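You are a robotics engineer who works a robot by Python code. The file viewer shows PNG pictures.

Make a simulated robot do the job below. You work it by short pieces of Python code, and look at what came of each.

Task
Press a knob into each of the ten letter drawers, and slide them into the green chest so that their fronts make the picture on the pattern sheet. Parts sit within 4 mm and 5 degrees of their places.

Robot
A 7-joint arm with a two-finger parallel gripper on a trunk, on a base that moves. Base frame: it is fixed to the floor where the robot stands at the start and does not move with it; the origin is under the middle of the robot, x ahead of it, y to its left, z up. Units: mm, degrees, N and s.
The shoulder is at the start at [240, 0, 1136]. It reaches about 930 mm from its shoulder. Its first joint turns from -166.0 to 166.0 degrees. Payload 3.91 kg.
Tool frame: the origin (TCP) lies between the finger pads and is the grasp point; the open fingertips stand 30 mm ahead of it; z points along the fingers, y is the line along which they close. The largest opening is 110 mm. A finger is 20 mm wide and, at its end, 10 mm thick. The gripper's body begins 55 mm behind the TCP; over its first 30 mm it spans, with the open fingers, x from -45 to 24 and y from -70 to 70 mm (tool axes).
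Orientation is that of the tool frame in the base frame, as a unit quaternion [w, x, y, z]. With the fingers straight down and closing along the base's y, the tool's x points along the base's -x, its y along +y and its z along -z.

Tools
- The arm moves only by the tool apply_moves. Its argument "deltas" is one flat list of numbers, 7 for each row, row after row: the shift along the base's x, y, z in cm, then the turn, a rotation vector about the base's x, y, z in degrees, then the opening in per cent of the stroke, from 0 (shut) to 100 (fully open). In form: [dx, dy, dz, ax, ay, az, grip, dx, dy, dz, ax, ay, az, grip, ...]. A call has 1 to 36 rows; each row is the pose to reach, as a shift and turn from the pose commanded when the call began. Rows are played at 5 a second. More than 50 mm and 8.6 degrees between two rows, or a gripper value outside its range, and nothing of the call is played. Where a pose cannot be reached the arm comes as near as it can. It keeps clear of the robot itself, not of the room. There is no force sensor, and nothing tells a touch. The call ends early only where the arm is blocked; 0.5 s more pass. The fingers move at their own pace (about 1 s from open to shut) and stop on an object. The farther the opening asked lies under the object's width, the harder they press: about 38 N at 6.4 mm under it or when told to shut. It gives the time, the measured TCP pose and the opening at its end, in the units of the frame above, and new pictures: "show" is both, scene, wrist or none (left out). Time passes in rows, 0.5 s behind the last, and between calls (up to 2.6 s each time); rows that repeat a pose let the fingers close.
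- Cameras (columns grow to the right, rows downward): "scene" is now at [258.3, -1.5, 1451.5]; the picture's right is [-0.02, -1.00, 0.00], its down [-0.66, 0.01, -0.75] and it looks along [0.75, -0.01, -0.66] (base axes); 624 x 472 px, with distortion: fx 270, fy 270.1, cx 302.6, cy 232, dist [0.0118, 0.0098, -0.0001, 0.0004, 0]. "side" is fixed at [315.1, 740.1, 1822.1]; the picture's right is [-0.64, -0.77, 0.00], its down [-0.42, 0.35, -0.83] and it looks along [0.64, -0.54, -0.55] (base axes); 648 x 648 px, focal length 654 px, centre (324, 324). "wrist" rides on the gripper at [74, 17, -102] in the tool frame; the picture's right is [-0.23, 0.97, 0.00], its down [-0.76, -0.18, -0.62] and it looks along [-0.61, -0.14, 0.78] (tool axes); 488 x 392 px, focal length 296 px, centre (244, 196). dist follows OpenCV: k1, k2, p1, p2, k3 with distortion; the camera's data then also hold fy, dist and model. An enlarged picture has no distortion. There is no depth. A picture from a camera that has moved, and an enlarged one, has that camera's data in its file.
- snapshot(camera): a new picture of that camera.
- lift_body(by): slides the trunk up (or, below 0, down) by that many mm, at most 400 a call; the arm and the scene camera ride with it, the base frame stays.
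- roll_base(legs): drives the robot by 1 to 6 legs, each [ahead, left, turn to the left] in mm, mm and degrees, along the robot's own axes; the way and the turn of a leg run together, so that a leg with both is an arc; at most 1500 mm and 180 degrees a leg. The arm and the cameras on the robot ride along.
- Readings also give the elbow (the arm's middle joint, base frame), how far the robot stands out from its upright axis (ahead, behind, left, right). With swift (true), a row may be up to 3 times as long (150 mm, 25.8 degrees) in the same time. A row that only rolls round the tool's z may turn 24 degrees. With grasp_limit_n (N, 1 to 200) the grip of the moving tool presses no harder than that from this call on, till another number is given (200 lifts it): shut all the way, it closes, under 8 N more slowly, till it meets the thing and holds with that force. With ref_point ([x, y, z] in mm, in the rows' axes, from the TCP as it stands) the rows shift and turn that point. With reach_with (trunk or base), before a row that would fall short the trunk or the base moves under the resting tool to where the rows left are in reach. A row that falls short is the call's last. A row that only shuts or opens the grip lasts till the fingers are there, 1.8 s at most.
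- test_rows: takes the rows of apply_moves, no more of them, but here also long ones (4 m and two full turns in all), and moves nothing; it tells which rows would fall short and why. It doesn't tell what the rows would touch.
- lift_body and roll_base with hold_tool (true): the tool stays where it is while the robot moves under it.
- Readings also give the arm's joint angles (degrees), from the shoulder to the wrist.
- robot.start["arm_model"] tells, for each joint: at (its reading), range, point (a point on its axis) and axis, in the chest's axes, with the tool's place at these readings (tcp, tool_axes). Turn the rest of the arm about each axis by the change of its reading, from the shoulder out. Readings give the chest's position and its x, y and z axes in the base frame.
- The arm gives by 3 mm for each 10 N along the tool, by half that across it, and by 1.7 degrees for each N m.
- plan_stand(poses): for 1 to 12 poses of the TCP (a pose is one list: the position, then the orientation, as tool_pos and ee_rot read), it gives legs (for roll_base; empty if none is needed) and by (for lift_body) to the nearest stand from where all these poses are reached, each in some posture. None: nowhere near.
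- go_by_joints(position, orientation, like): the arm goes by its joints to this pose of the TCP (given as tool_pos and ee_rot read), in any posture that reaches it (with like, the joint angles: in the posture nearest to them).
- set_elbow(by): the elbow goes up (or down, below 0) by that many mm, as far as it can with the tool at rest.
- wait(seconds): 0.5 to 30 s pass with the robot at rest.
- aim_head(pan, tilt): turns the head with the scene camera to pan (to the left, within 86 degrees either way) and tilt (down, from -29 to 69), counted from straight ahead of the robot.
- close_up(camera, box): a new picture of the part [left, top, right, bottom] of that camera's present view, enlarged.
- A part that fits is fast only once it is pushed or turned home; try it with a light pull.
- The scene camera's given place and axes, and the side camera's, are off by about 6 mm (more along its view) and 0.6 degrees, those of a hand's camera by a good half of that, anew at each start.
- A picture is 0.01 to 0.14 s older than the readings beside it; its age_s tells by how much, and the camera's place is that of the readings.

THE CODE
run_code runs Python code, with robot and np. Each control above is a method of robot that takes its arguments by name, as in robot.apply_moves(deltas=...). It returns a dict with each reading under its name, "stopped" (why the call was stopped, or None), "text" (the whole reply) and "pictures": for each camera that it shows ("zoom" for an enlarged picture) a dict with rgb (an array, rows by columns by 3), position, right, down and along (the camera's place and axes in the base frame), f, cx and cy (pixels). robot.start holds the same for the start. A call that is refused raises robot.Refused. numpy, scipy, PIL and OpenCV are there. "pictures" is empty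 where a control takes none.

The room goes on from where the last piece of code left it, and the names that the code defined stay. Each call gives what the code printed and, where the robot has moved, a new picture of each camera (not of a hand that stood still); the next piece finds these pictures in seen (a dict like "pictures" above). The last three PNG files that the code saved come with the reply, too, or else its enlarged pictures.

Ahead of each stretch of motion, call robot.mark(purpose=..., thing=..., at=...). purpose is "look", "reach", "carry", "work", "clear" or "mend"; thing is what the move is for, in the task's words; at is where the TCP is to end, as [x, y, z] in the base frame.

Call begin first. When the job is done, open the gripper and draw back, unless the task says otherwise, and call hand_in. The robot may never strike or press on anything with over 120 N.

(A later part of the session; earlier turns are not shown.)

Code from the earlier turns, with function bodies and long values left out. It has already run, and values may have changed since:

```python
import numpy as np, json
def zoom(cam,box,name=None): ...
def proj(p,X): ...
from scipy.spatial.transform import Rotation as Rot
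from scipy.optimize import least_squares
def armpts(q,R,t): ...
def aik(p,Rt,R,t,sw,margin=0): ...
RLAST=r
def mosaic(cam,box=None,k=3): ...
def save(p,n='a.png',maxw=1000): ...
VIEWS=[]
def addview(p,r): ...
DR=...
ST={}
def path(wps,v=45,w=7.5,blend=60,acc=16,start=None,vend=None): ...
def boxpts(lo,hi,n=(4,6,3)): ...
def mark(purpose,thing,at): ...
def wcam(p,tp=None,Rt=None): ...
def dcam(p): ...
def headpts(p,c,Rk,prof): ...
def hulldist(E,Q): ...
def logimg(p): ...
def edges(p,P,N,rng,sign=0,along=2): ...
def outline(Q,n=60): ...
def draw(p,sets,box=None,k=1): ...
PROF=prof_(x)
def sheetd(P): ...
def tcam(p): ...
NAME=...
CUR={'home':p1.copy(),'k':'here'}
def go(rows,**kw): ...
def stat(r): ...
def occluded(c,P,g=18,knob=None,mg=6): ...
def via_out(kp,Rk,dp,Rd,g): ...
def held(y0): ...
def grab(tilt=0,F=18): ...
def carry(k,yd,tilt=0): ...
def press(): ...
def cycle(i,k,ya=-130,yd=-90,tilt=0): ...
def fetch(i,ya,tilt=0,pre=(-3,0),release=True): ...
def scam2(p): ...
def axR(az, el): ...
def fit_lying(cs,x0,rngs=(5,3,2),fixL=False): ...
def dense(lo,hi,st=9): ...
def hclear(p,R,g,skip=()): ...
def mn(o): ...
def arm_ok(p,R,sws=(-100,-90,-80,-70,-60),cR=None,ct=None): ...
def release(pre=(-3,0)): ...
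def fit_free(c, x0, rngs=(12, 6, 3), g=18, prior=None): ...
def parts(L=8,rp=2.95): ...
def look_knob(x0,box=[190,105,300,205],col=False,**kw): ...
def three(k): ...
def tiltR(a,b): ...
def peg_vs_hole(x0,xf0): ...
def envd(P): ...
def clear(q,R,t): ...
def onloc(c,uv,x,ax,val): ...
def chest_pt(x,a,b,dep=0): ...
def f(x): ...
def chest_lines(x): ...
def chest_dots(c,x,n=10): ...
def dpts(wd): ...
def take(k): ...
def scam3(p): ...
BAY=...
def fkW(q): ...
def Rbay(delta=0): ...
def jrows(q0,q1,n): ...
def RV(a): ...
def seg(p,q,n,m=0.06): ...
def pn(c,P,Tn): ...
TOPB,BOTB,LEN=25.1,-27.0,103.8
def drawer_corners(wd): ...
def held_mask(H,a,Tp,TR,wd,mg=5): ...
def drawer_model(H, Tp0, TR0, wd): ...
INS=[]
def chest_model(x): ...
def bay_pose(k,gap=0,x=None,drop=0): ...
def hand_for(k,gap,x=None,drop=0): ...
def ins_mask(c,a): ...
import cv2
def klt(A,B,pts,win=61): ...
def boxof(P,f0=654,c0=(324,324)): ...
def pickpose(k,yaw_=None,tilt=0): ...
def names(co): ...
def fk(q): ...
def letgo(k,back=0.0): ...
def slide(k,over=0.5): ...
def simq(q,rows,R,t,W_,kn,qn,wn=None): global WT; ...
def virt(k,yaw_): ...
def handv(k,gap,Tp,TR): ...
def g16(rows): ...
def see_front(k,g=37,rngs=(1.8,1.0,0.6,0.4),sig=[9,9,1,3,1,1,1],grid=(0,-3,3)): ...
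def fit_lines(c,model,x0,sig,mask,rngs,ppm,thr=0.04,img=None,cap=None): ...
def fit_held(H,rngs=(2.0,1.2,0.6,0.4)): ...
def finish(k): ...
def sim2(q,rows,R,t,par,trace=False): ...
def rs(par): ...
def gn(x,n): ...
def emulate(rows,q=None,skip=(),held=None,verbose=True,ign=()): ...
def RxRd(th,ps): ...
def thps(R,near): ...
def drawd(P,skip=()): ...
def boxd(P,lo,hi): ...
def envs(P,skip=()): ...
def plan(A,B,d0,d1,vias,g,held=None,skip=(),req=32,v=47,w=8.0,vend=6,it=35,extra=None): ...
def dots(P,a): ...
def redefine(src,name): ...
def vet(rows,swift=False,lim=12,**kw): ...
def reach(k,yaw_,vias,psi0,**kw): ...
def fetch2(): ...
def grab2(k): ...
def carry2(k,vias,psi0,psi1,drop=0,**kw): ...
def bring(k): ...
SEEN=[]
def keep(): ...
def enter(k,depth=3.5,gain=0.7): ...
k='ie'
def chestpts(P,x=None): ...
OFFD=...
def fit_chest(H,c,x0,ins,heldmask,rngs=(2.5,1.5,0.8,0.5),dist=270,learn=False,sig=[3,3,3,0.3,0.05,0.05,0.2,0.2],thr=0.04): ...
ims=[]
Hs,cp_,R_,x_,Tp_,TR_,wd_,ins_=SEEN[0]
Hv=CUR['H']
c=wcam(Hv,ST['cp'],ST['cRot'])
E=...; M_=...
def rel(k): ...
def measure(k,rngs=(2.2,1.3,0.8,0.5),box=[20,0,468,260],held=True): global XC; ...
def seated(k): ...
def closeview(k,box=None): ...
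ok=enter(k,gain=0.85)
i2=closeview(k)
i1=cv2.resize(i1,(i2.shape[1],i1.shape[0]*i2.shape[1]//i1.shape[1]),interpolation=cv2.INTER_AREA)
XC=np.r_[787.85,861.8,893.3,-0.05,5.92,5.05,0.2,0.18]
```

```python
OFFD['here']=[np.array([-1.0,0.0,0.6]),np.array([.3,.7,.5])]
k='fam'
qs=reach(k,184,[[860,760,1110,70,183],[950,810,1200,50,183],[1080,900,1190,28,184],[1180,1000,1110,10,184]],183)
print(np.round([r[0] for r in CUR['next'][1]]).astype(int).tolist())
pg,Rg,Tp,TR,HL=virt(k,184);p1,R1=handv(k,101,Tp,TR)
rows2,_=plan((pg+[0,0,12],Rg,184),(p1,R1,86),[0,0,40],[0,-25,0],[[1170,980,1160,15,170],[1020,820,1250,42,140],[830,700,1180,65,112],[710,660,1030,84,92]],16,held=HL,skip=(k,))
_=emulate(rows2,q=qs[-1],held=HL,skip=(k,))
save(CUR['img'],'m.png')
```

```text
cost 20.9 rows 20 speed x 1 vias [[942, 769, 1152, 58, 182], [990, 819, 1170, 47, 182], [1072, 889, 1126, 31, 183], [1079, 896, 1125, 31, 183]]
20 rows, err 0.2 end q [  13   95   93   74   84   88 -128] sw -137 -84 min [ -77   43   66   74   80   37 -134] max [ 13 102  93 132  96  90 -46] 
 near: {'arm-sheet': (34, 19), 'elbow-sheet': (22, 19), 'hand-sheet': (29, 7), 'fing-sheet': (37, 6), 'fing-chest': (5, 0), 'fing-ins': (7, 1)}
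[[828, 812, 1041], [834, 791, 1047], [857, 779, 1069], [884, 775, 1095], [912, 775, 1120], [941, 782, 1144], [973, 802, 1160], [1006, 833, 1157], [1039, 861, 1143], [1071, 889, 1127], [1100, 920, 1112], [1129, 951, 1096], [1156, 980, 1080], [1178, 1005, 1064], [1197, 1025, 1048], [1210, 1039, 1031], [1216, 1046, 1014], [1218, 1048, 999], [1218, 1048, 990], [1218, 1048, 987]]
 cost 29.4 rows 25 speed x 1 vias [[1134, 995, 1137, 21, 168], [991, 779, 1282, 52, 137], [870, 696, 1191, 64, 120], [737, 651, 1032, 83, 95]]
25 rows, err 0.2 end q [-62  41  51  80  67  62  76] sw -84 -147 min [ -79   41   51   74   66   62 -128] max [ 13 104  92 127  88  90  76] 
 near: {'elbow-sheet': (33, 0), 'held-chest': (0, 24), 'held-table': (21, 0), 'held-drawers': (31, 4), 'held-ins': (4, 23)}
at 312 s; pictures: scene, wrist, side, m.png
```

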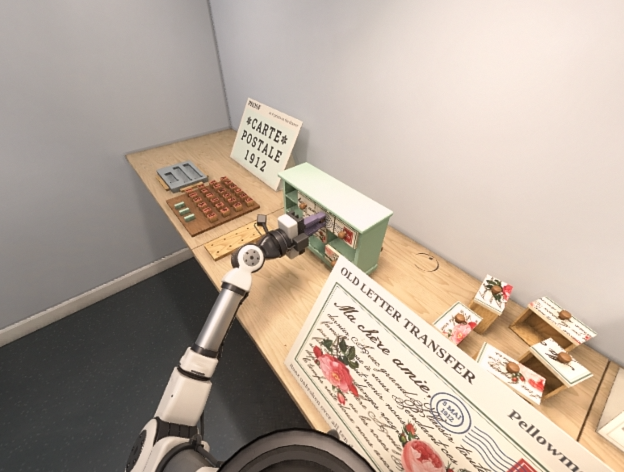

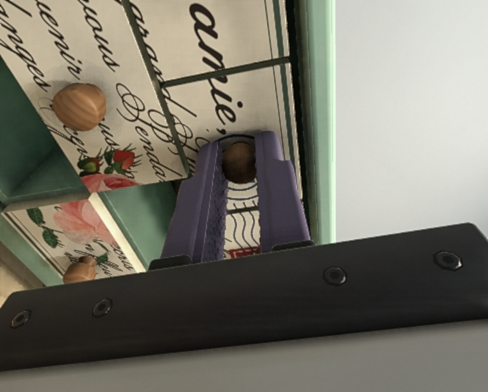

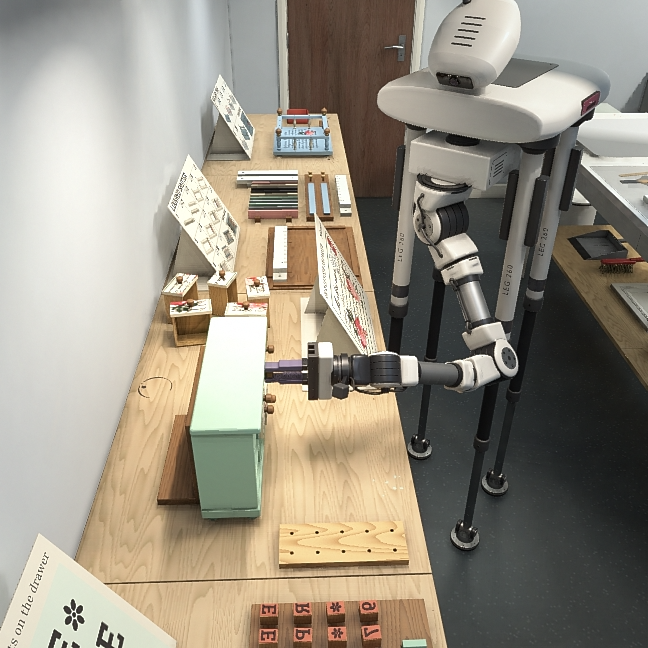

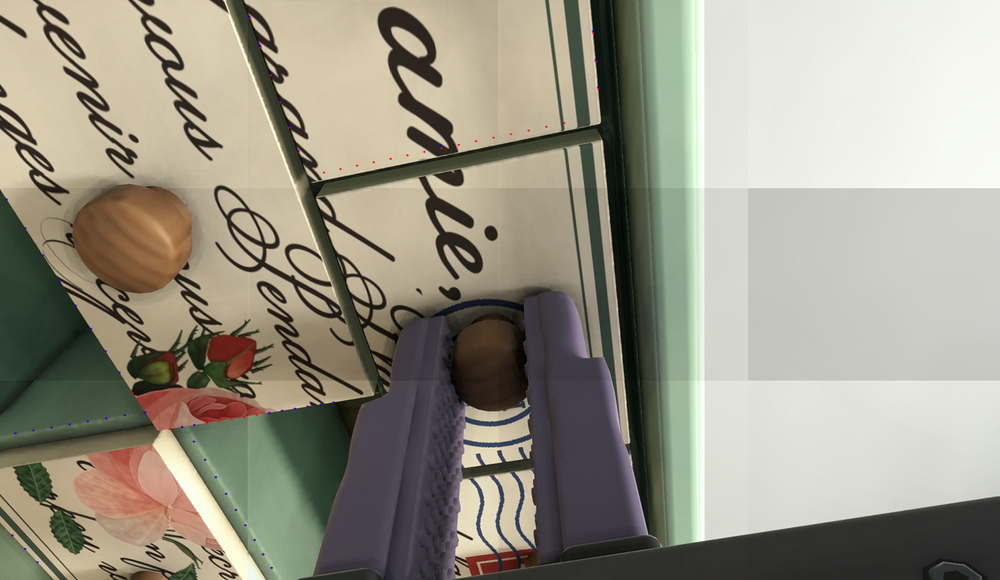

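```python
def letgo(k,back=0.0,g=34):
    p,R=ST['cp']-[0,back,0],ST['cRot'];mark('clear','let go of the '+NAME[k],p)
    go([(p,R,g)]);INS.append((k,CUR['wd']))
def fetch2(g0=34):
    k,rows,sw,pg=CUR['next'];letgo(CUR['k'],0.6,g0)
    rows=[(a,b,g0 if i<3 else 34) for i,(a,b,_) in enumerate(rows)]
    mark('reach',NAME[k]+' by its knob',pg);go(rows,**(dict(swift=True) if sw else {}))
    see_front(k);save(CUR['img'],'m.png')
fetch2(29)
```

```text
t 312.9 p [ 827.81  821.16 1039.6 ] err [ 0.35  0.77 -0.9 ] [0.01 0.05 0.04] g 32.4 q [-69  43  75 110  81  36 -46] sw -136 elbow z 913 trunk 1.0  
t 317.3 p [1218.06 1046.96  987.2 ] err [ 0.02 -1.15  0.2 ] [-0.08  0.22 -0.03] g 37.2 q [  13   96   95   75   83   87 -129] sw -82 elbow z 1204 trunk 1.0  
 front [1217.18 1048.38  953.46  187.94] res 0.02 [40  7 21 40] in tool [ 0.83  0.33 33.54] agree 4
at 317 s; pictures: scene, wrist, side, m.png
```

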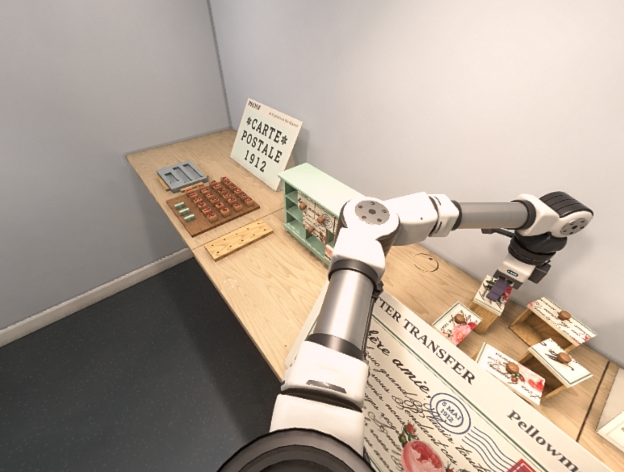

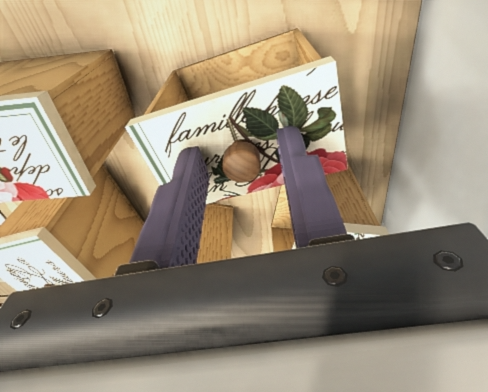

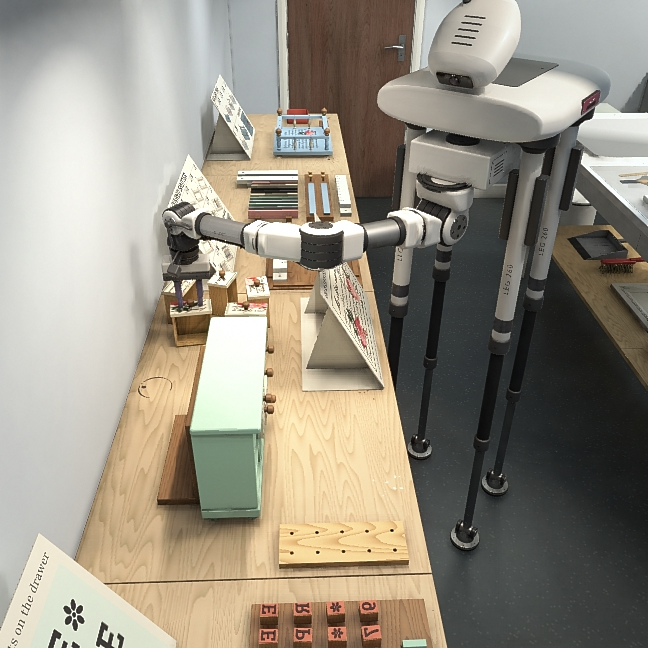

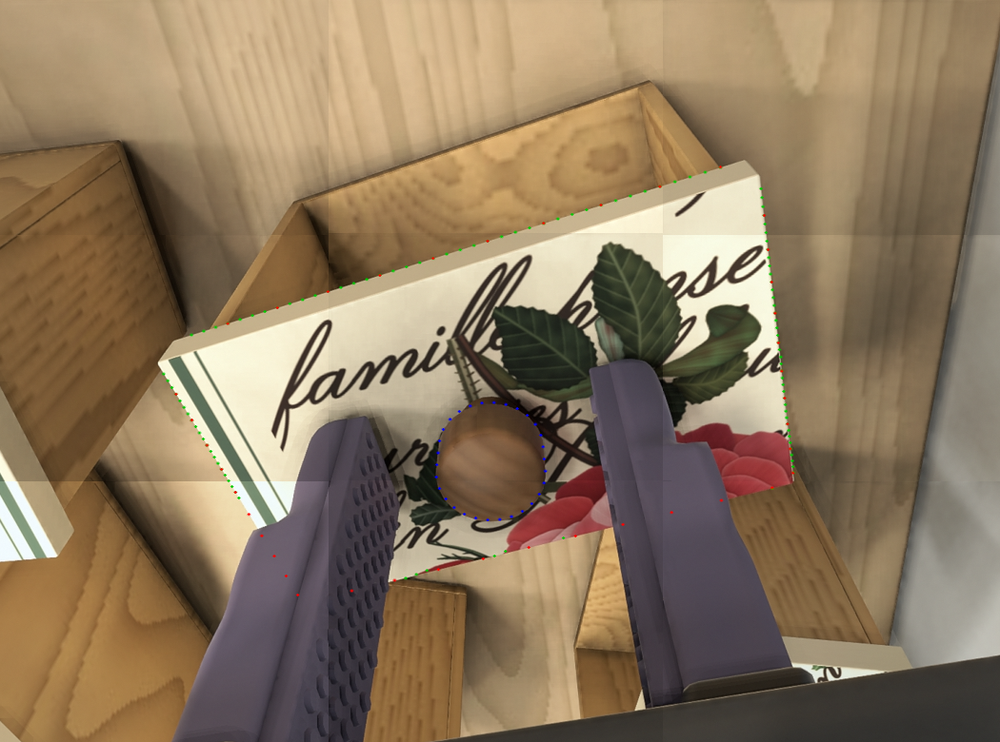

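```python
k='fam';grab2(k)
XC=np.r_[787.6,861.1,893.5,-0.1,5.92,5.05,0.22,0.12]
carry2(k,[[1134,995,1137,21,168],[991,779,1282,52,137],[870,696,1191,64,120],[737,651,1032,83,95]],184,86)
Zd=zoom('side',[225,335,315,425]);cd_=dcam(Zd)
sets=[]
for k_,wd in INS:
    c_,Rd=bay_pose(k_,0,drop=1.2);sets.append((outline(headpts(cd_,c_,Rd,PROF),24)[0],(0,0,255)))
save(draw(Zd,sets),'s.png')
```

```text
t 318.5 p [1216.47 1048.16  986.3 ] err [-0.98 -0.64 -0.56] [-0.08  0.22 -0.03] g 16.4 q [  13   96   95   74   83   87 -129] sw -82 elbow z 1202 trunk 1.0  
t 319.6 p [1217.6  1049.33  997.9 ] err [ 0.15  0.53 -0.96] [ 0.03  0.25 -0.03] g 16.4 q [  13   97   94   74   82   88 -128] sw -82 elbow z 1211 trunk 1.0  
 front [1216.8  1048.38  965.54  188.  ] res 0.016 [40  7 32 40] in tool [ 0.68 -0.38 33.31] agree 1
 cost 29.4 rows 26 speed x 1 vias [[1130, 983, 1144, 25, 167], [984, 767, 1276, 56, 137], [887, 698, 1189, 64, 121], [738, 648, 1037, 83, 95]]
26 rows, err 0.3 end q [-63  42  53  80  65  61  77] sw -83 -146 min [ -82   41   53   74   65   61 -128] max [ 12 104  94 130  89  89  77] 
 near: {'elbow-sheet': (39, 0), 'held-chest': (0, 25), 'held-table': (20, 0), 'held-drawers': (31, 4), 'held-ins': (5, 25)}
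[[1217, 1049, 1008], [1195, 1031, 1063], [1148, 989, 1120], [1099, 931, 1170], [1049, 865, 1211], [996, 795, 1239], [932, 733, 1224], [868, 697, 1168], [806, 673, 1106], [751, 664, 1050], [711, 674, 1009], [688, 697, 986], [684, 716, 981]]
10 rows, err 0.3 end q [-49  44  51  74  66  53  78] sw -146 -145 min [-62  42  51  74  65  53  77] max [-49  44  53  80  66  61  78] 
 near: {'fing-chest': (7, 9), 'fing-ins': (24, 9)}
at 320 s; pictures: scene, wrist, side, m.png, s.png
```

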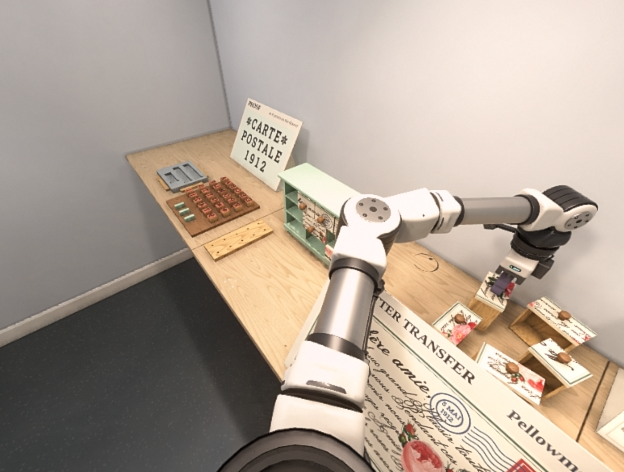

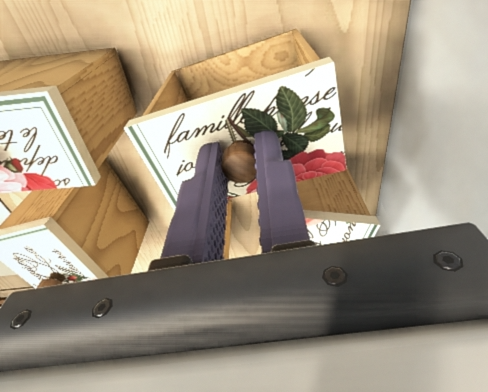

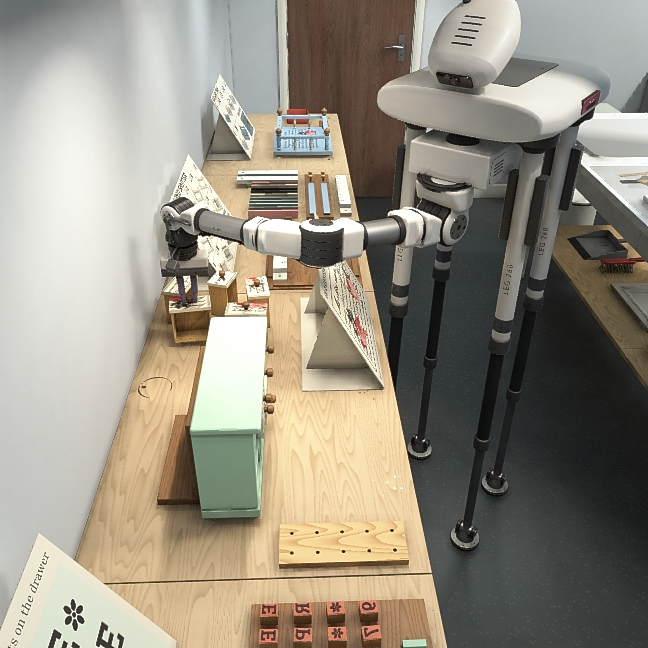

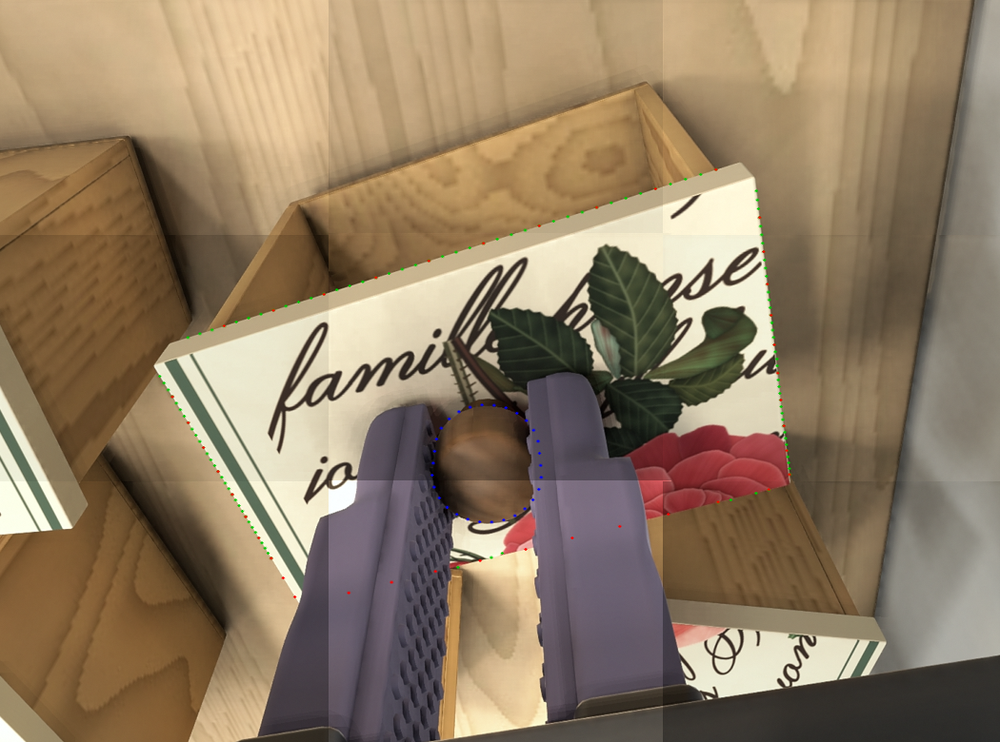

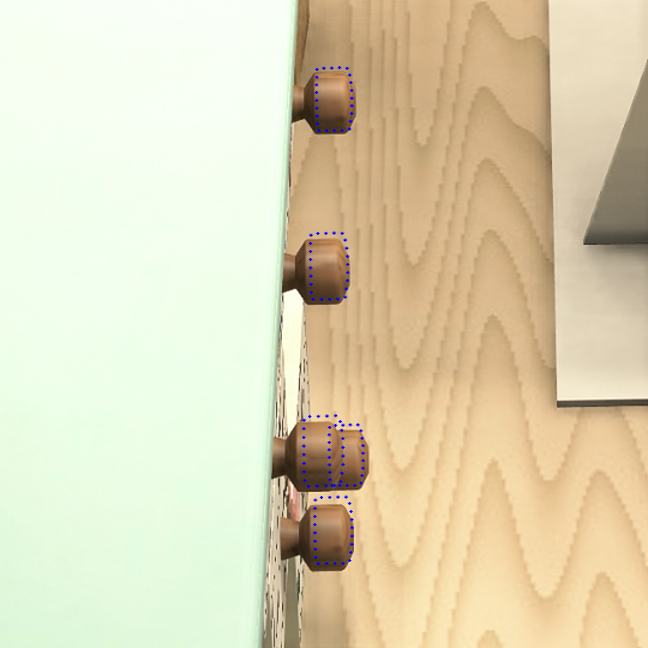

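```python
def both(k):
    i2=closeview(k,[120,10,340,110]);i1=np.array(CUR['img']);i1=cv2.resize(i1,(i2.shape[1],i1.shape[0]*i2.shape[1]//i1.shape[1]),interpolation=cv2.INTER_AREA)
    save(np.concatenate([i1,i2],0),'m.png')
def bring(k):
    rows,sw=CUR['carry'];mark('carry',NAME[k]+' to its bay',rows[-1][0]);go(rows,**(dict(swift=True) if sw else {}))
    measure(k,rngs=(2.8,1.6,0.9,0.5));both(k)
bring(k)
```

```text
t 325.2 p [683.92 718.78 979.5 ] err [ 0.24 -0.   -1.39] [-0.06 -0.1  -0.03] g 16.4 q [-61  40  50  80  67  62  76] sw -148 elbow z 908 trunk 1.0  
 held [-0.04  0.08  0.16  0.05 -0.43  0.06] med 0.19 {'b110': (30, -0.0), 'b210': (26, -0.3), 'b211': (26, 0.1), 'f001': (30, -0.1), 'f011': (24, -0.0), 'f101': (10, 0.2), 'f110': (30, -0.1)}
  fit [787.74 860.71 892.8   -0.23   0.13   0.29] sd [0.14 0.25 0.11] med 0.22 bare 61 {'25c': (0, [-0.9, -0.0, 0.2]), 'here': (12, [-1.0, 0.0, 0.6]), 'ecris': (2, [-1.2, 0.2, 0.5]), 'pend': (21, [-1.3, 0.2, 0.3]), 'ie': (0, [-1.1, -0.4, 0.5])}
 back off: up -0.44 left 0.20 gap 5.1 | front up 0.16 left -0.18 out 100.7 | ang [0.21 0.33 0.11]
at 325 s; pictures: scene, wrist, side, m.png
```

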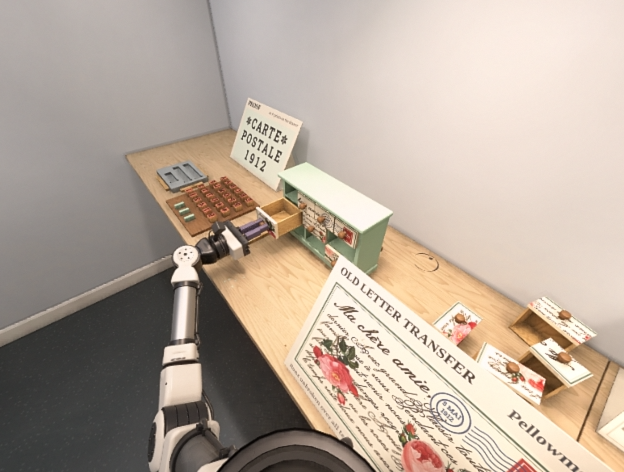

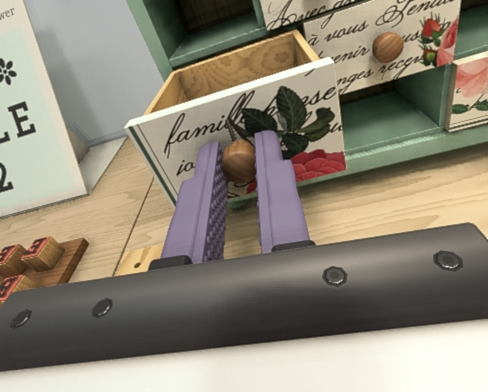

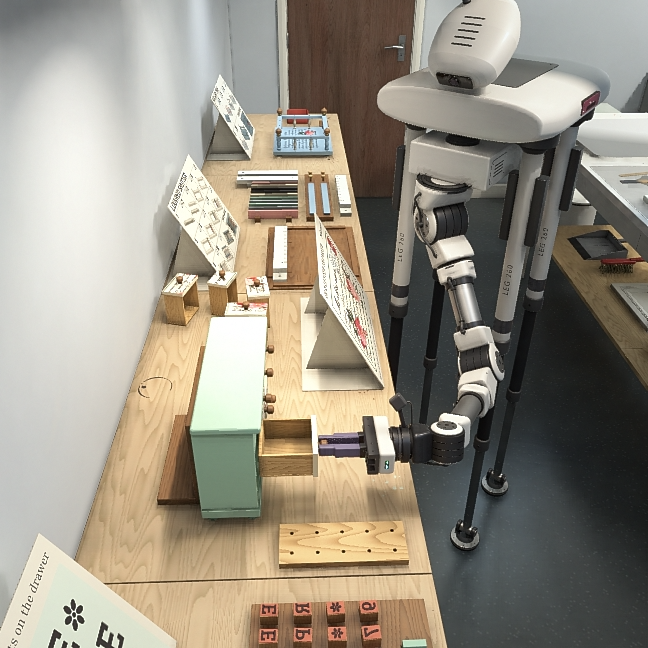

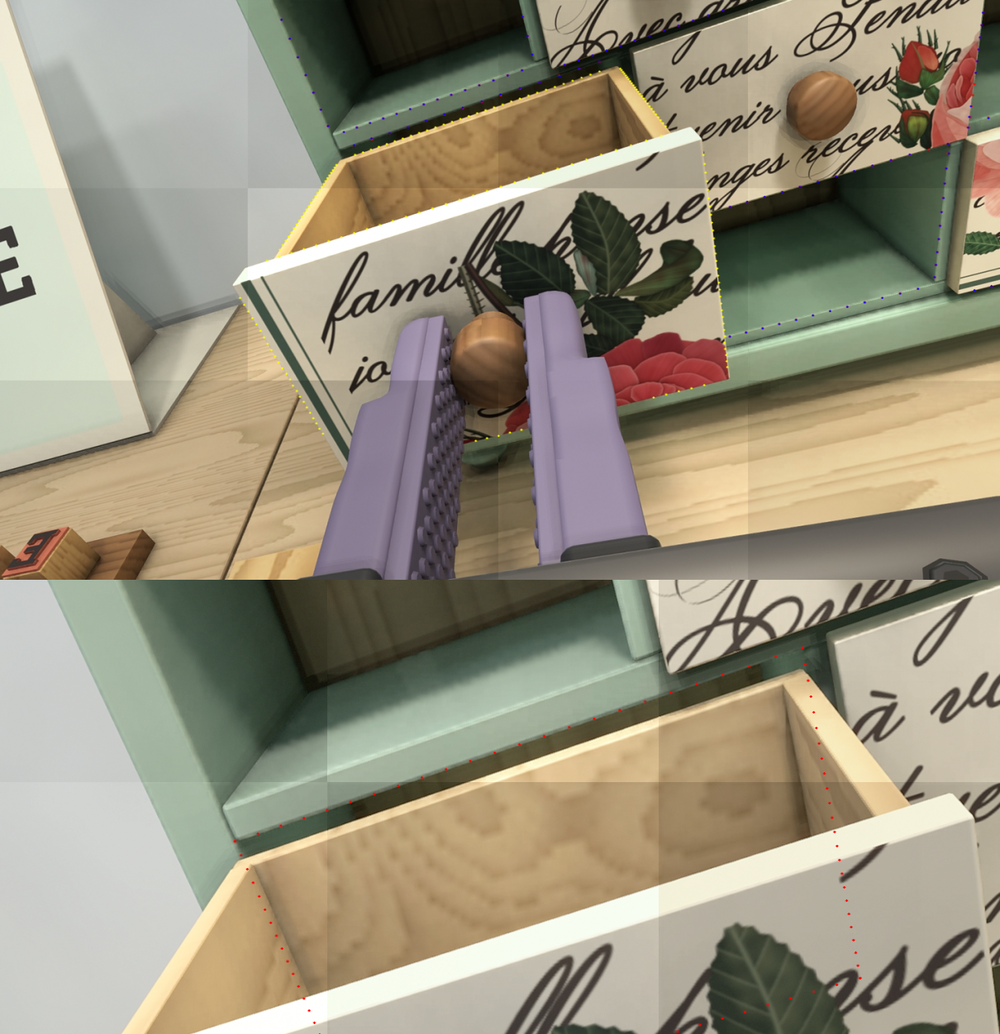

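```python
def learn():
    H=CUR['H'];fit_chest(H,wcam(H,ST['cp'],ST['cRot']),XC,INS,lambda a:held_mask(H,a,CUR['Tp'],CUR['TR'],CUR['wd']),(0.8,0.5),learn=True)
learn();finish(k)
```

```text
fit [787.72 860.74 892.78  -0.24   0.09   0.3 ] sd [0.13 0.25 0.11] med 0.18 bare 61 {'25c': (0, [-0.9, -0.0, 0.2]), 'here': (12, [-1.0, -0.0, 0.6]), 'ecris': (2, [-1.2, 0.2, 0.5]), 'pend': (21, [-1.3, 0.1, 0.3]), 'ie': (0, [-1.1, -0.4, 0.5])}
t 326.2 p [683.43 726.89 980.1 ] err [-0.07 -0.47 -0.56] [-0.14  0.11  0.33] g 16.4 q [-60  41  50  80  67  62  76] sw -148 elbow z 911 trunk 1.0  
  fit [787.8  860.88 893.23  -0.27   0.11   0.05] sd [0.16 0.23 0.1 ] med 0.13 bare 47 {'25c': (0, [-0.9, -0.0, 0.2]), 'here': (13, [-0.9, -0.0, 0.5]), 'ecris': (1, [-1.2, 0.2, 0.5]), 'pend': (18, [-1.2, 0.2, 0.2]), 'ie': (0, [-1.1, -0.4, 0.5])}
 back off: up -0.12 left 0.12 gap -3.3 | front up 0.03 left -0.06 out 92.3 | ang [ 0.1   0.08 -0.21]
 chest shift [0.06 0.17 0.43]
True
 stroke {('fing', 'chest'): 6, ('fing', 'ins'): 28}
t 328.4 p [684.86 820.16 978.1 ] err [ 1.05 -0.04 -1.46] [ 0.08  0.06 -0.05] g 16.4 q [-49  44  50  73  66  54  78] sw -146 elbow z 922 trunk 1.0  
  fit [787.03 862.65 892.69  -0.41   0.07   0.07] sd [0.07 0.38 0.11] med 0.11 bare 42 {'25c': (0, [-0.9, -0.0, 0.2]), 'here': (11, [-1.0, -0.0, 0.6]), 'ecris': (0, [-1.2, 0.2, 0.5]), 'pend': (9, [-1.3, 0.1, 0.4]), 'ie': (0, [-1.1, -0.4, 0.5])}
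 seated: up -0.69 left -0.79 out 1.53
at 328 s; pictures: scene, wrist, side, m.png
```

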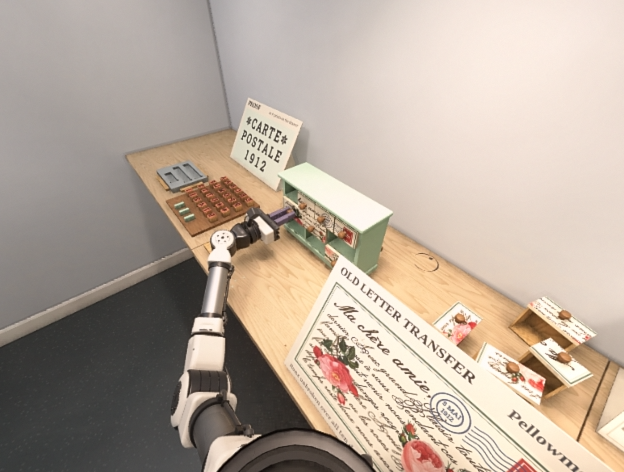

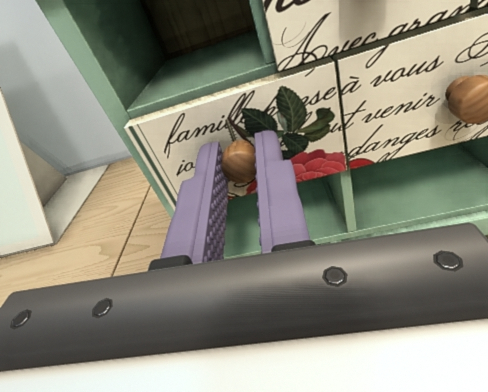

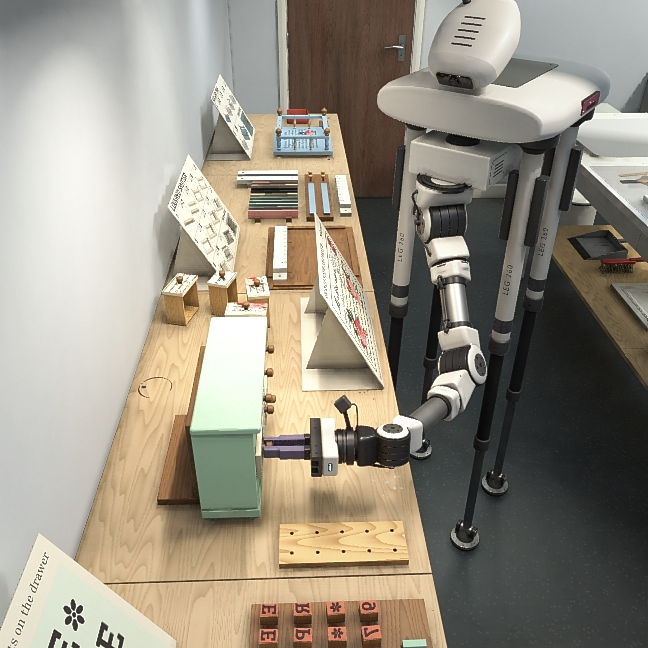

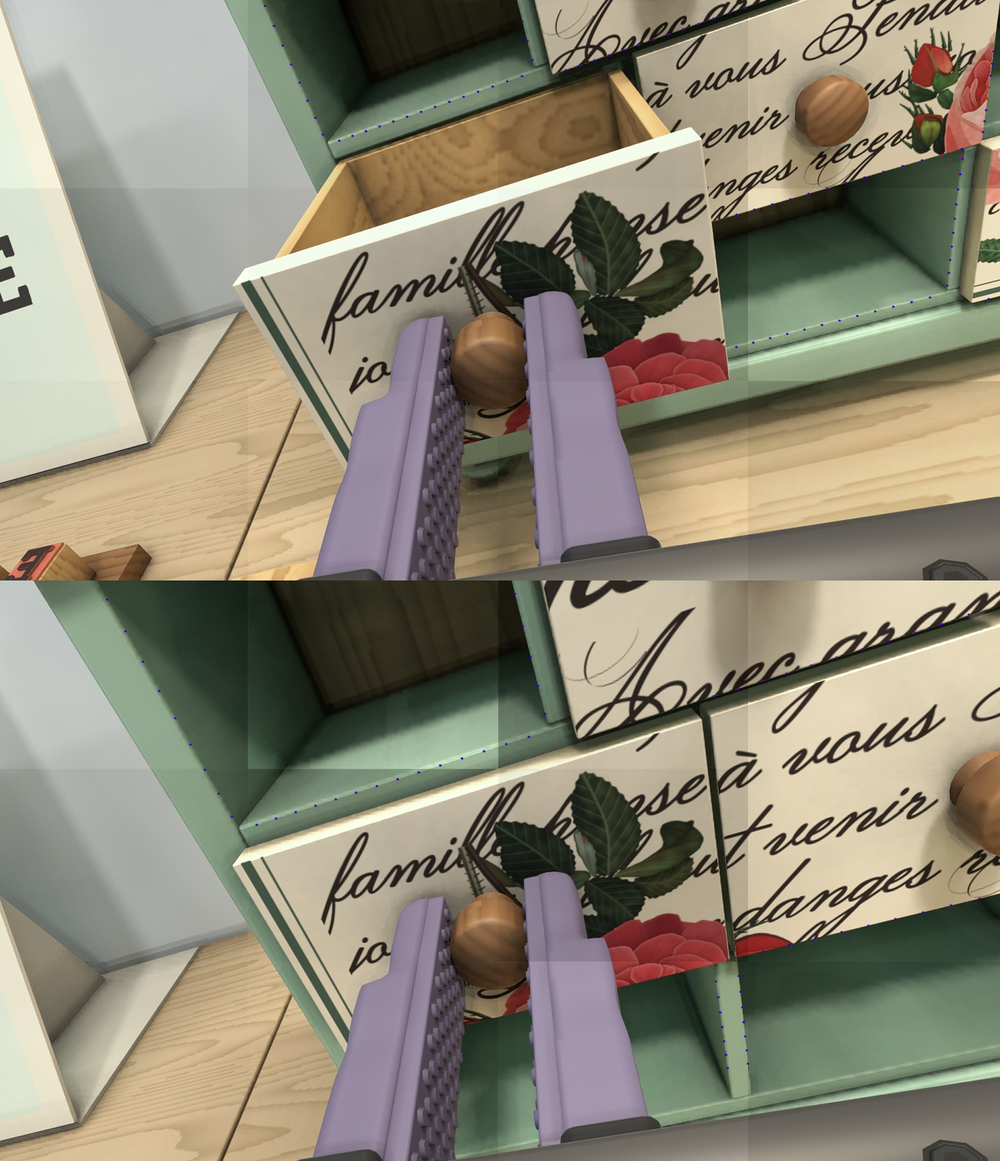

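```python
for k_ in DR:
    print(k_,[(dl,{a:round(b) for a,b in hclear(*pickpose(k_,DR[k_][1]+dl),34,skip=(k_,)).items() if b<40}) for dl in(-10,0,10)])
k='temps'
qs=reach(k,-3,[[760,740,1090,72,72],[900,770,1190,50,50],[1040,830,1190,28,26],[1160,890,1110,8,5]],86)
print(np.round([r[0] for r in CUR['next'][1]]).astype(int).tolist())
pg,Rg,Tp,TR,HL=virt(k,-3);p1,R1=handv(k,101,Tp,TR)
rows2,_=plan((pg+[0,0,12],Rg,-3),(p1,R1,90),[0,0,40],[0,-25,0],[[1160,900,1160,12,10],[1000,790,1270,42,40],[830,690,1150,65,66],[715,660,980,84,85]],16,held=HL,skip=(k,))
qs2,_=emulate(rows2,q=qs[-1],held=HL,skip=(k,))
_=emulate(g16(path([(handv(k,0,Tp,TR)[0],R1,0)],start=(p1,R1,0),v=22,acc=7,vend=3)),q=qs2[-1])
save(CUR['img'],'m.png')
```

```text
fleurs [(-10, {}), (0, {}), (10, {})]
temps [(-10, {}), (0, {}), (10, {})]
roses [(-10, {'wall': 12}), (0, {'wall': 21}), (10, {'wall': 31})]
Ma [(-10, {'louvre': 19}), (0, {'louvre': 21}), (10, {'louvre': 26})]
 cost 25.1 rows 23 speed x 1 vias [[795, 760, 1037, 69, 66], [895, 777, 1133, 46, 47], [1030, 825, 1141, 25, 28], [1113, 870, 1098, 13, 12]]
23 rows, err 0.2 end q [ -7  91  87 109  88  92  44] sw -146 -91 min [-69  43  50  74  67  54  33] max [ -7  95  87 124  96  96  78] 
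 near: {'arm-sheet': (18, 22), 'hand-sheet': (31, 13), 'fing-sheet': (35, 11), 'fing-chest': (15, 0), 'fing-ins': (5, 1)}
[[684, 811, 980], [691, 789, 983], [716, 774, 996], [745, 768, 1013], [774, 765, 1030], [802, 765, 1050], [829, 767, 1072], [858, 772, 1093], [887, 778, 1112], [919, 787, 1125], [953, 798, 1133], [988, 811, 1135], [1024, 825, 1132], [1059, 842, 1123], [1093, 859, 1107], [1126, 875, 1090], [1154, 888, 1073], [1178, 898, 1055], [1194, 905, 1034], [1200, 907, 1015], [1201, 908, 1000], [1201, 908, 991], [1201, 908, 987]]
 cost 27.8 rows 24 speed x 1 vias [[1118, 844, 1130, 20, 14], [994, 756, 1274, 46, 33], [855, 661, 1113, 65, 58], [736, 649, 981, 82, 80]]
24 rows, err 0.1 end q [-62  39  55  74  63  62  81] sw -91 -146 min [-84  38  50  74  63  62  33] max [ -7  97  85 131  86  94  81] 
 near: {'arm-sheet': (33, 0), 'arm-table': (42, 23), 'hand-sheet': (43, 4), 'hand-table': (25, 23), 'hand-tray': (15, 22), 'held-sheet': (31, 9), 'held-chest': (0, 23), 'held-table': (20, 0), 'held-drawers': (31, 0), 'held-tray': (41, 23), 'held-ins': (7, 22)}
10 rows, err 0.3 end q [-48  42  51  67  62  54  83] sw -146 -145 min [-62  39  51  67  62  54  81] max [-48  42  55  74  63  62  83] 
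 near: {'arm-table': (19, 6), 'hand-table': (19, 9), 'hand-tray': (15, 0), 'fing-chest': (7, 9), 'fing-ins': (40, 9)}
at 328 s; pictures: scene, wrist, side, m.png
```

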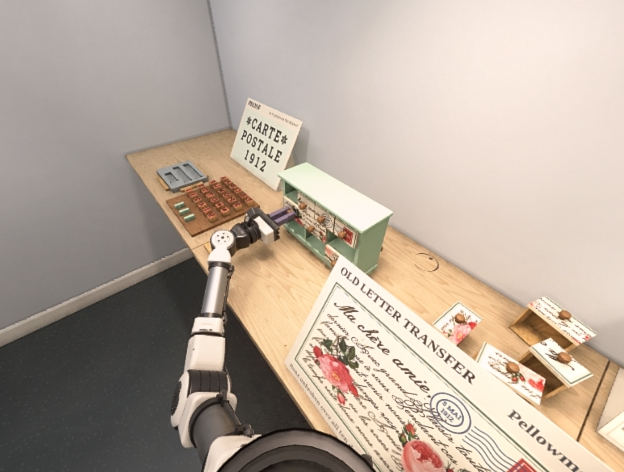

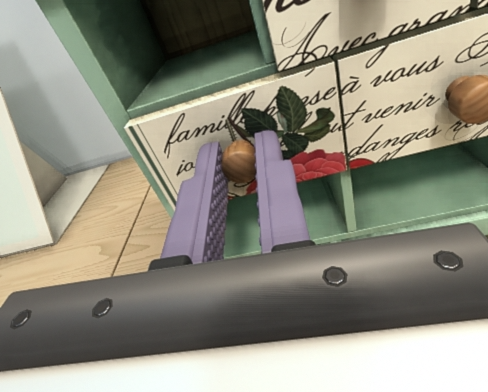

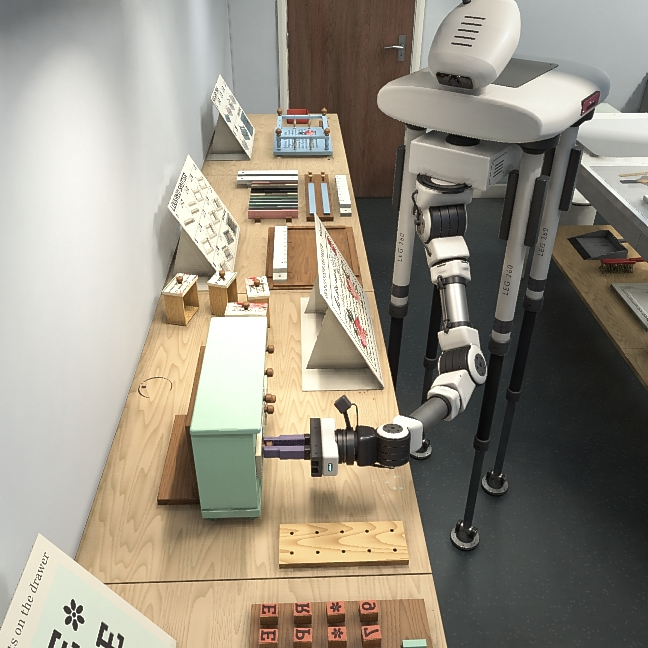

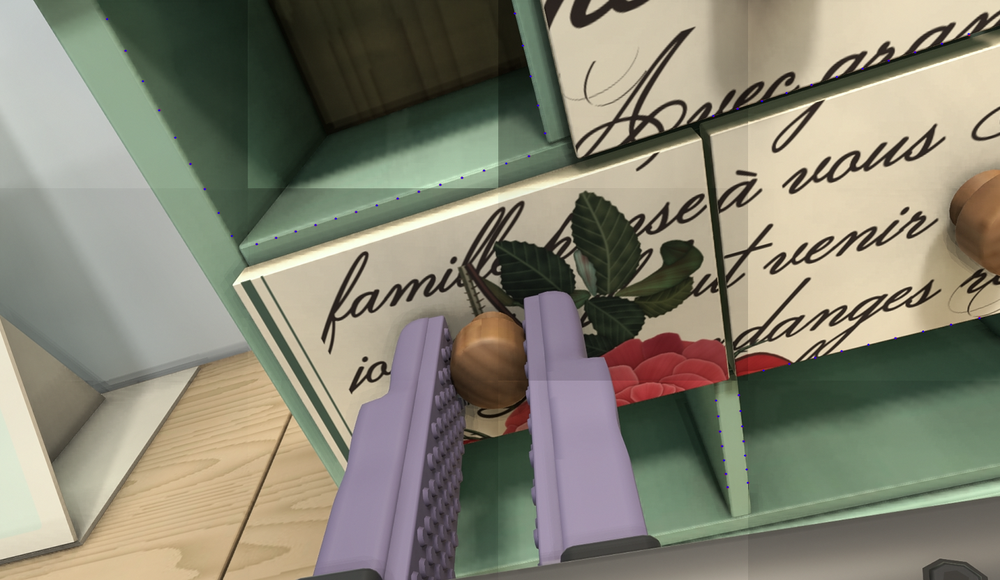

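```python
def qsw(sw,q=None):
    q=ST['q'] if q is None else q;p,R=fkW(q);c_=aik(p,R,ST['cR'],ST['ct'],sw);return min(c_,key=lambda x:np.abs(x-q).sum())
def elz(q): return (ST['cR']@fk(q)[2][3]+ST['ct'])[2]
rowsT=CUR['next'][1]
for sw in (-135,-125):
    q=qsw(sw);print(sw,round(elz(q)-elz(ST['q'])));qa,_=emulate(rowsT,q=q,skip=('temps',));qb,_=emulate(rows2,q=qa[-1],held=HL,skip=('temps',))
for k_ in ('fleurs','roses','Ma'):
    pg_,Rg_=pickpose(k_,DR[k_][1]+8)
    for sw in (-70,-80,-90,-100):
        c_=[q for q in aik(pg_,Rg_,ST['cR'],ST['ct'],sw) if q[5]>0 and q[1]>0]
        if c_:
            ua,fa,ps=armpts(c_[0],ST['cR'],ST['ct']);print(k_,sw,np.round(c_[0]).astype(int),round(sheetd(np.r_[ua,fa]).min()-50))
save(CUR['img'],'m.png')
```

```text
-135 22
23 rows, err 0.2 end q [ -7 100  94 109  82  83  44] sw -135 -80 min [-74  49  63  74  55  44  35] max [ -7 108  94 124  86  86  82] 
 near: {'hand-sheet': (31, 13), 'fing-sheet': (35, 11), 'fing-chest': (15, 0), 'fing-ins': (26, 0)}
24 rows, err 0.1 end q [-65  42  62  74  57  59  83] sw -80 -140 min [-88  42  54  74  57  59  34] max [ -7 106  92 131  81  86  83] 
 near: {'arm-table': (44, 23), 'hand-sheet': (43, 4), 'hand-table': (25, 23), 'hand-tray': (15, 22), 'held-sheet': (31, 9), 'held-chest': (0, 23), 'held-table': (20, 0), 'held-drawers': (31, 0), 'held-tray': (41, 23), 'held-ins': (7, 22), 'arm-self': (40, 14)}
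-125 46
23 rows, err 0.1 end q [ -7 105  98 109  78  78  45] sw -125 -73 min [-76  55  73  74  43  31  39] max [ -7 120  98 124  78  79  88] 
 near: {'hand-sheet': (31, 13), 'fing-sheet': (35, 11), 'fing-chest': (15, 0), 'fing-ins': (26, 0), 'arm-self': (27, 10)}
24 rows, err 0.2 end q [-66  44  65  74  54  58  84] sw -74 -137 min [-89  44  56  74  54  57  35] max [ -7 110  95 131  79  81  84] 
 near: {'hand-sheet': (43, 4), 'hand-table': (25, 23), 'hand-tray': (15, 22), 'held-sheet': (31, 9), 'held-chest': (0, 23), 'held-table': (20, 0), 'held-drawers': (31, 0), 'held-tray': (41, 23), 'held-ins': (7, 22), 'arm-self': (37, 14)}
fleurs -70 [  5 108  99 113  76  75 102] 80
fleurs -80 [  5 100  93 113  82  83 100] 55
fleurs -90 [  4  92  88 113  88  92  99] 18
fleurs -100 [  5  83  82 113  93 100  99] -24
roses -70 [ 33 101 107  58  71  82 153] 56
roses -80 [ 32  97  98  58  80  87 152] 35
roses -90 [ 31  92  89  58  89  92 151] 14
roses -100 [ 32  87  80  58  98  97 152] -8
Ma -70 [ 21 106 103  89  74  78 136] 84
Ma -80 [ 20  99  95  89  81  85 134] 51
Ma -90 [ 20  92  88  89  88  92 134] 17
Ma -100 [ 21  85  81  89  95  99 134] -17
at 328 s; pictures: m.png
```

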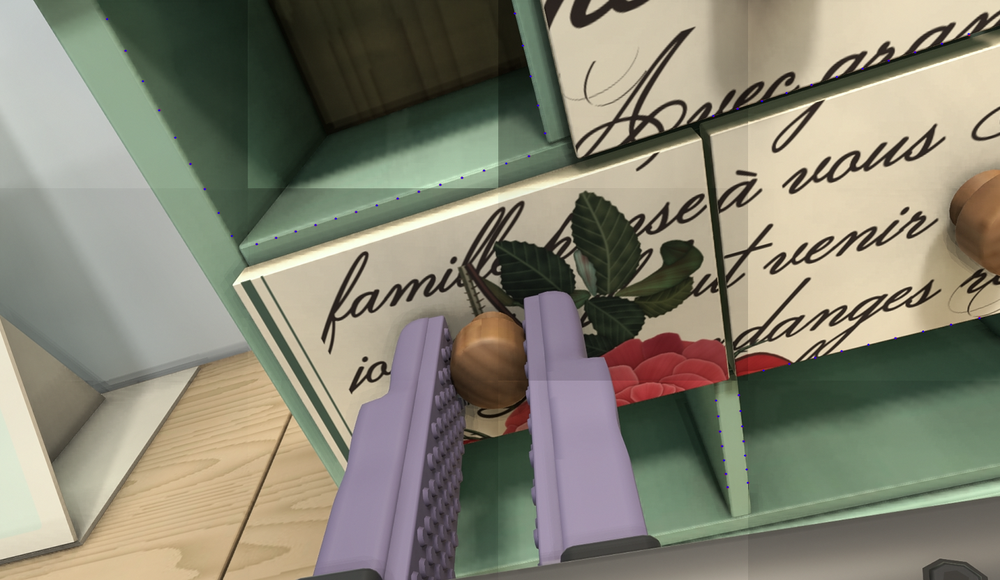

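```python
k,rows,sw,pg=CUR['next']
letgo('fam',-0.8)
mark('reach',NAME[k]+' by its knob, elbow up to clear the pattern sheet',pg)
stat(robot.set_elbow(by=25))
qs=vet(rows,skip=(k,))
go(rows)
see_front(k);save(CUR['img'],'m.png')
```

```text
t 329.4 p [684.21 820.56 978.9 ] err [ 0.4  -0.45 -0.66] [ 0.08  0.06 -0.05] g 37.4 q [-48  44  50  73  66  53  78] sw -146 elbow z 926 trunk 1.0  
t 330.2 p [684.07 820.58 978.8 ] err [ 0.26 -0.42 -0.76] [0.12 0.13 0.02] g 37.4 q [-54  50  62  73  54  48  82] sw -135 elbow z 948 trunk 1.0  
23 rows, err 0.2 end q [ -7 100  93 109  81  84  45] sw -135 -80 min [-74  50  63  74  54  44  35] max [ -7 108  93 124  85  86  82] 
 near: {'hand-sheet': (31, 13), 'fing-sheet': (35, 11), 'fing-chest': (15, 0), 'fing-ins': (5, 1)}
t 335.5 p [1200.98  908.71  986.2 ] err [-0.01  1.   -0.8 ] [ 0.03 -0.11 -0.03] g 37.4 q [ -7 102  95 109  80  81  45] sw -77 elbow z 1240 trunk 1.0  
 front [1201.01  908.71  954.09   -3.24] res 0.042 [40 18 23 40] in tool [-0.03 -0.99 32.91] agree 4
at 335 s; pictures: scene, wrist, side, m.png
```

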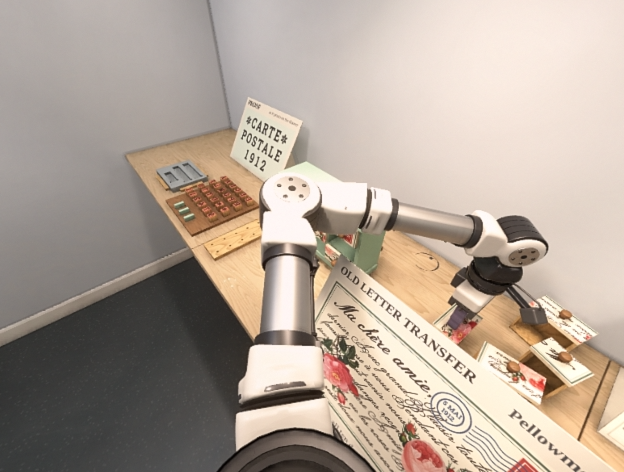

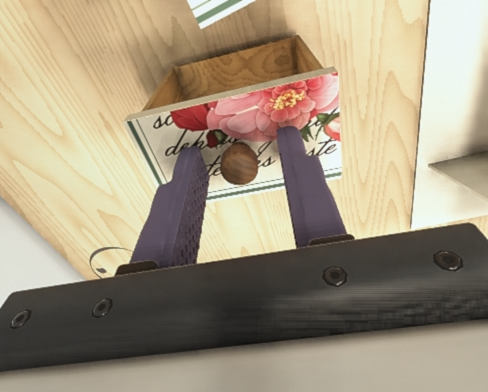

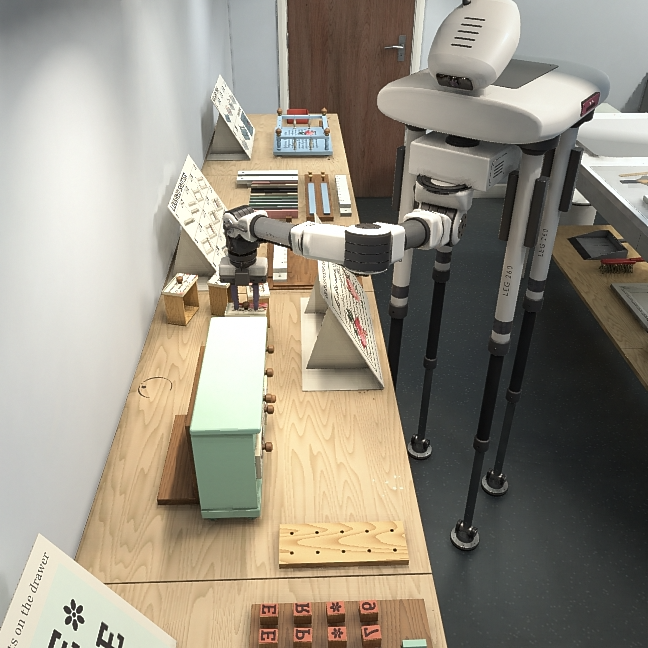

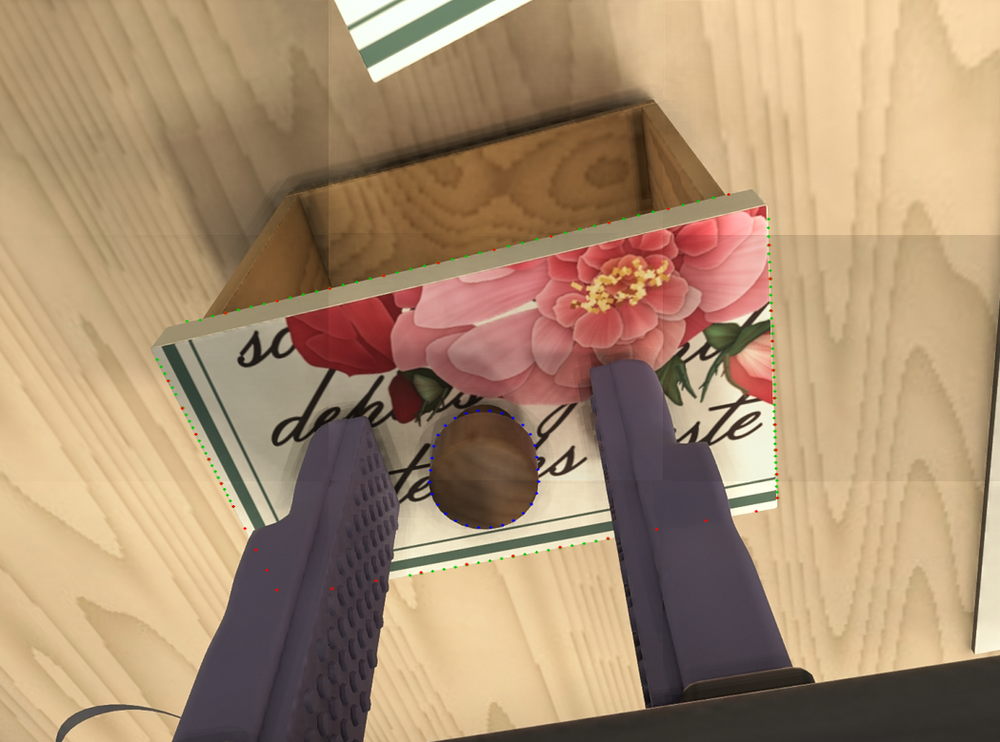

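```python
k='temps';grab2(k)
XC=np.r_[787.6,861.0,893.3,-0.15,5.92,5.05,0.18,0.12]
carry2(k,[[1118,844,1130,20,14],[994,756,1274,46,33],[855,661,1113,65,58],[736,649,981,82,80]],-3,90,drop=-0.7)
Zd=zoom('side',[250,470,430,590]);cd_=dcam(Zd)
save(draw(Zd,[(proj(cd_,boxpts([516,598,863],[605,830,863],(8,16,1))),(0,0,255))]),'s.png')
```

```text
t 336.6 p [1199.79  908.84  987.4 ] err [-0.9   0.52 -0.09] [ 0.03 -0.11 -0.03] g 16.2 q [ -7 102  95 108  80  81  45] sw -77 elbow z 1240 trunk 1.0  
t 337.6 p [1200.45  908.09  999.4 ] err [-0.24 -0.24 -0.09] [ 0.03 -0.11 -0.03] g 16.2 q [ -7 103  94 108  78  82  46] sw -77 elbow z 1246 trunk 1.0  
 front [1201.26  908.48  965.36   -3.48] res 0.032 [40 13 32 40] in tool [ 0.56 -0.18 34.13] agree 1
 cost 27.7 rows 25 speed x 1 vias [[1019, 779, 1217, 42, 28], [977, 738, 1231, 48, 34], [897, 688, 1172, 59, 46], [746, 635, 998, 82, 78]]
25 rows, err 0.3 end q [-66  43  63  74  55  58  83] sw -77 -138 min [-88  43  54  74  55  58  36] max [ -8 107  93 131  81  84  83] 
 near: {'hand-sheet': (38, 4), 'hand-table': (25, 23), 'hand-tray': (15, 23), 'held-sheet': (31, 9), 'held-chest': (0, 24), 'held-table': (20, 0), 'held-drawers': (31, 0), 'held-tray': (41, 23), 'held-ins': (5, 24), 'arm-self': (40, 14)}
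[[1200, 908, 1008], [1174, 889, 1059], [1120, 851, 1117], [1066, 811, 1169], [1008, 767, 1216], [941, 716, 1202], [878, 684, 1146], [818, 663, 1081], [764, 654, 1018], [722, 664, 969], [695, 686, 936], [684, 708, 922], [683, 718, 922]]
10 rows, err 0.3 end q [-51  45  59  67  55  51  85] sw -138 -138 min [-65  43  59  67  55  51  83] max [-51  45  63  74  55  58  85] 
 near: {'arm-table': (21, 6), 'hand-table': (18, 9), 'hand-tray': (15, 0), 'fing-chest': (7, 9), 'fing-ins': (21, 9)}
at 338 s; pictures: scene, wrist, side, m.png, s.png
```

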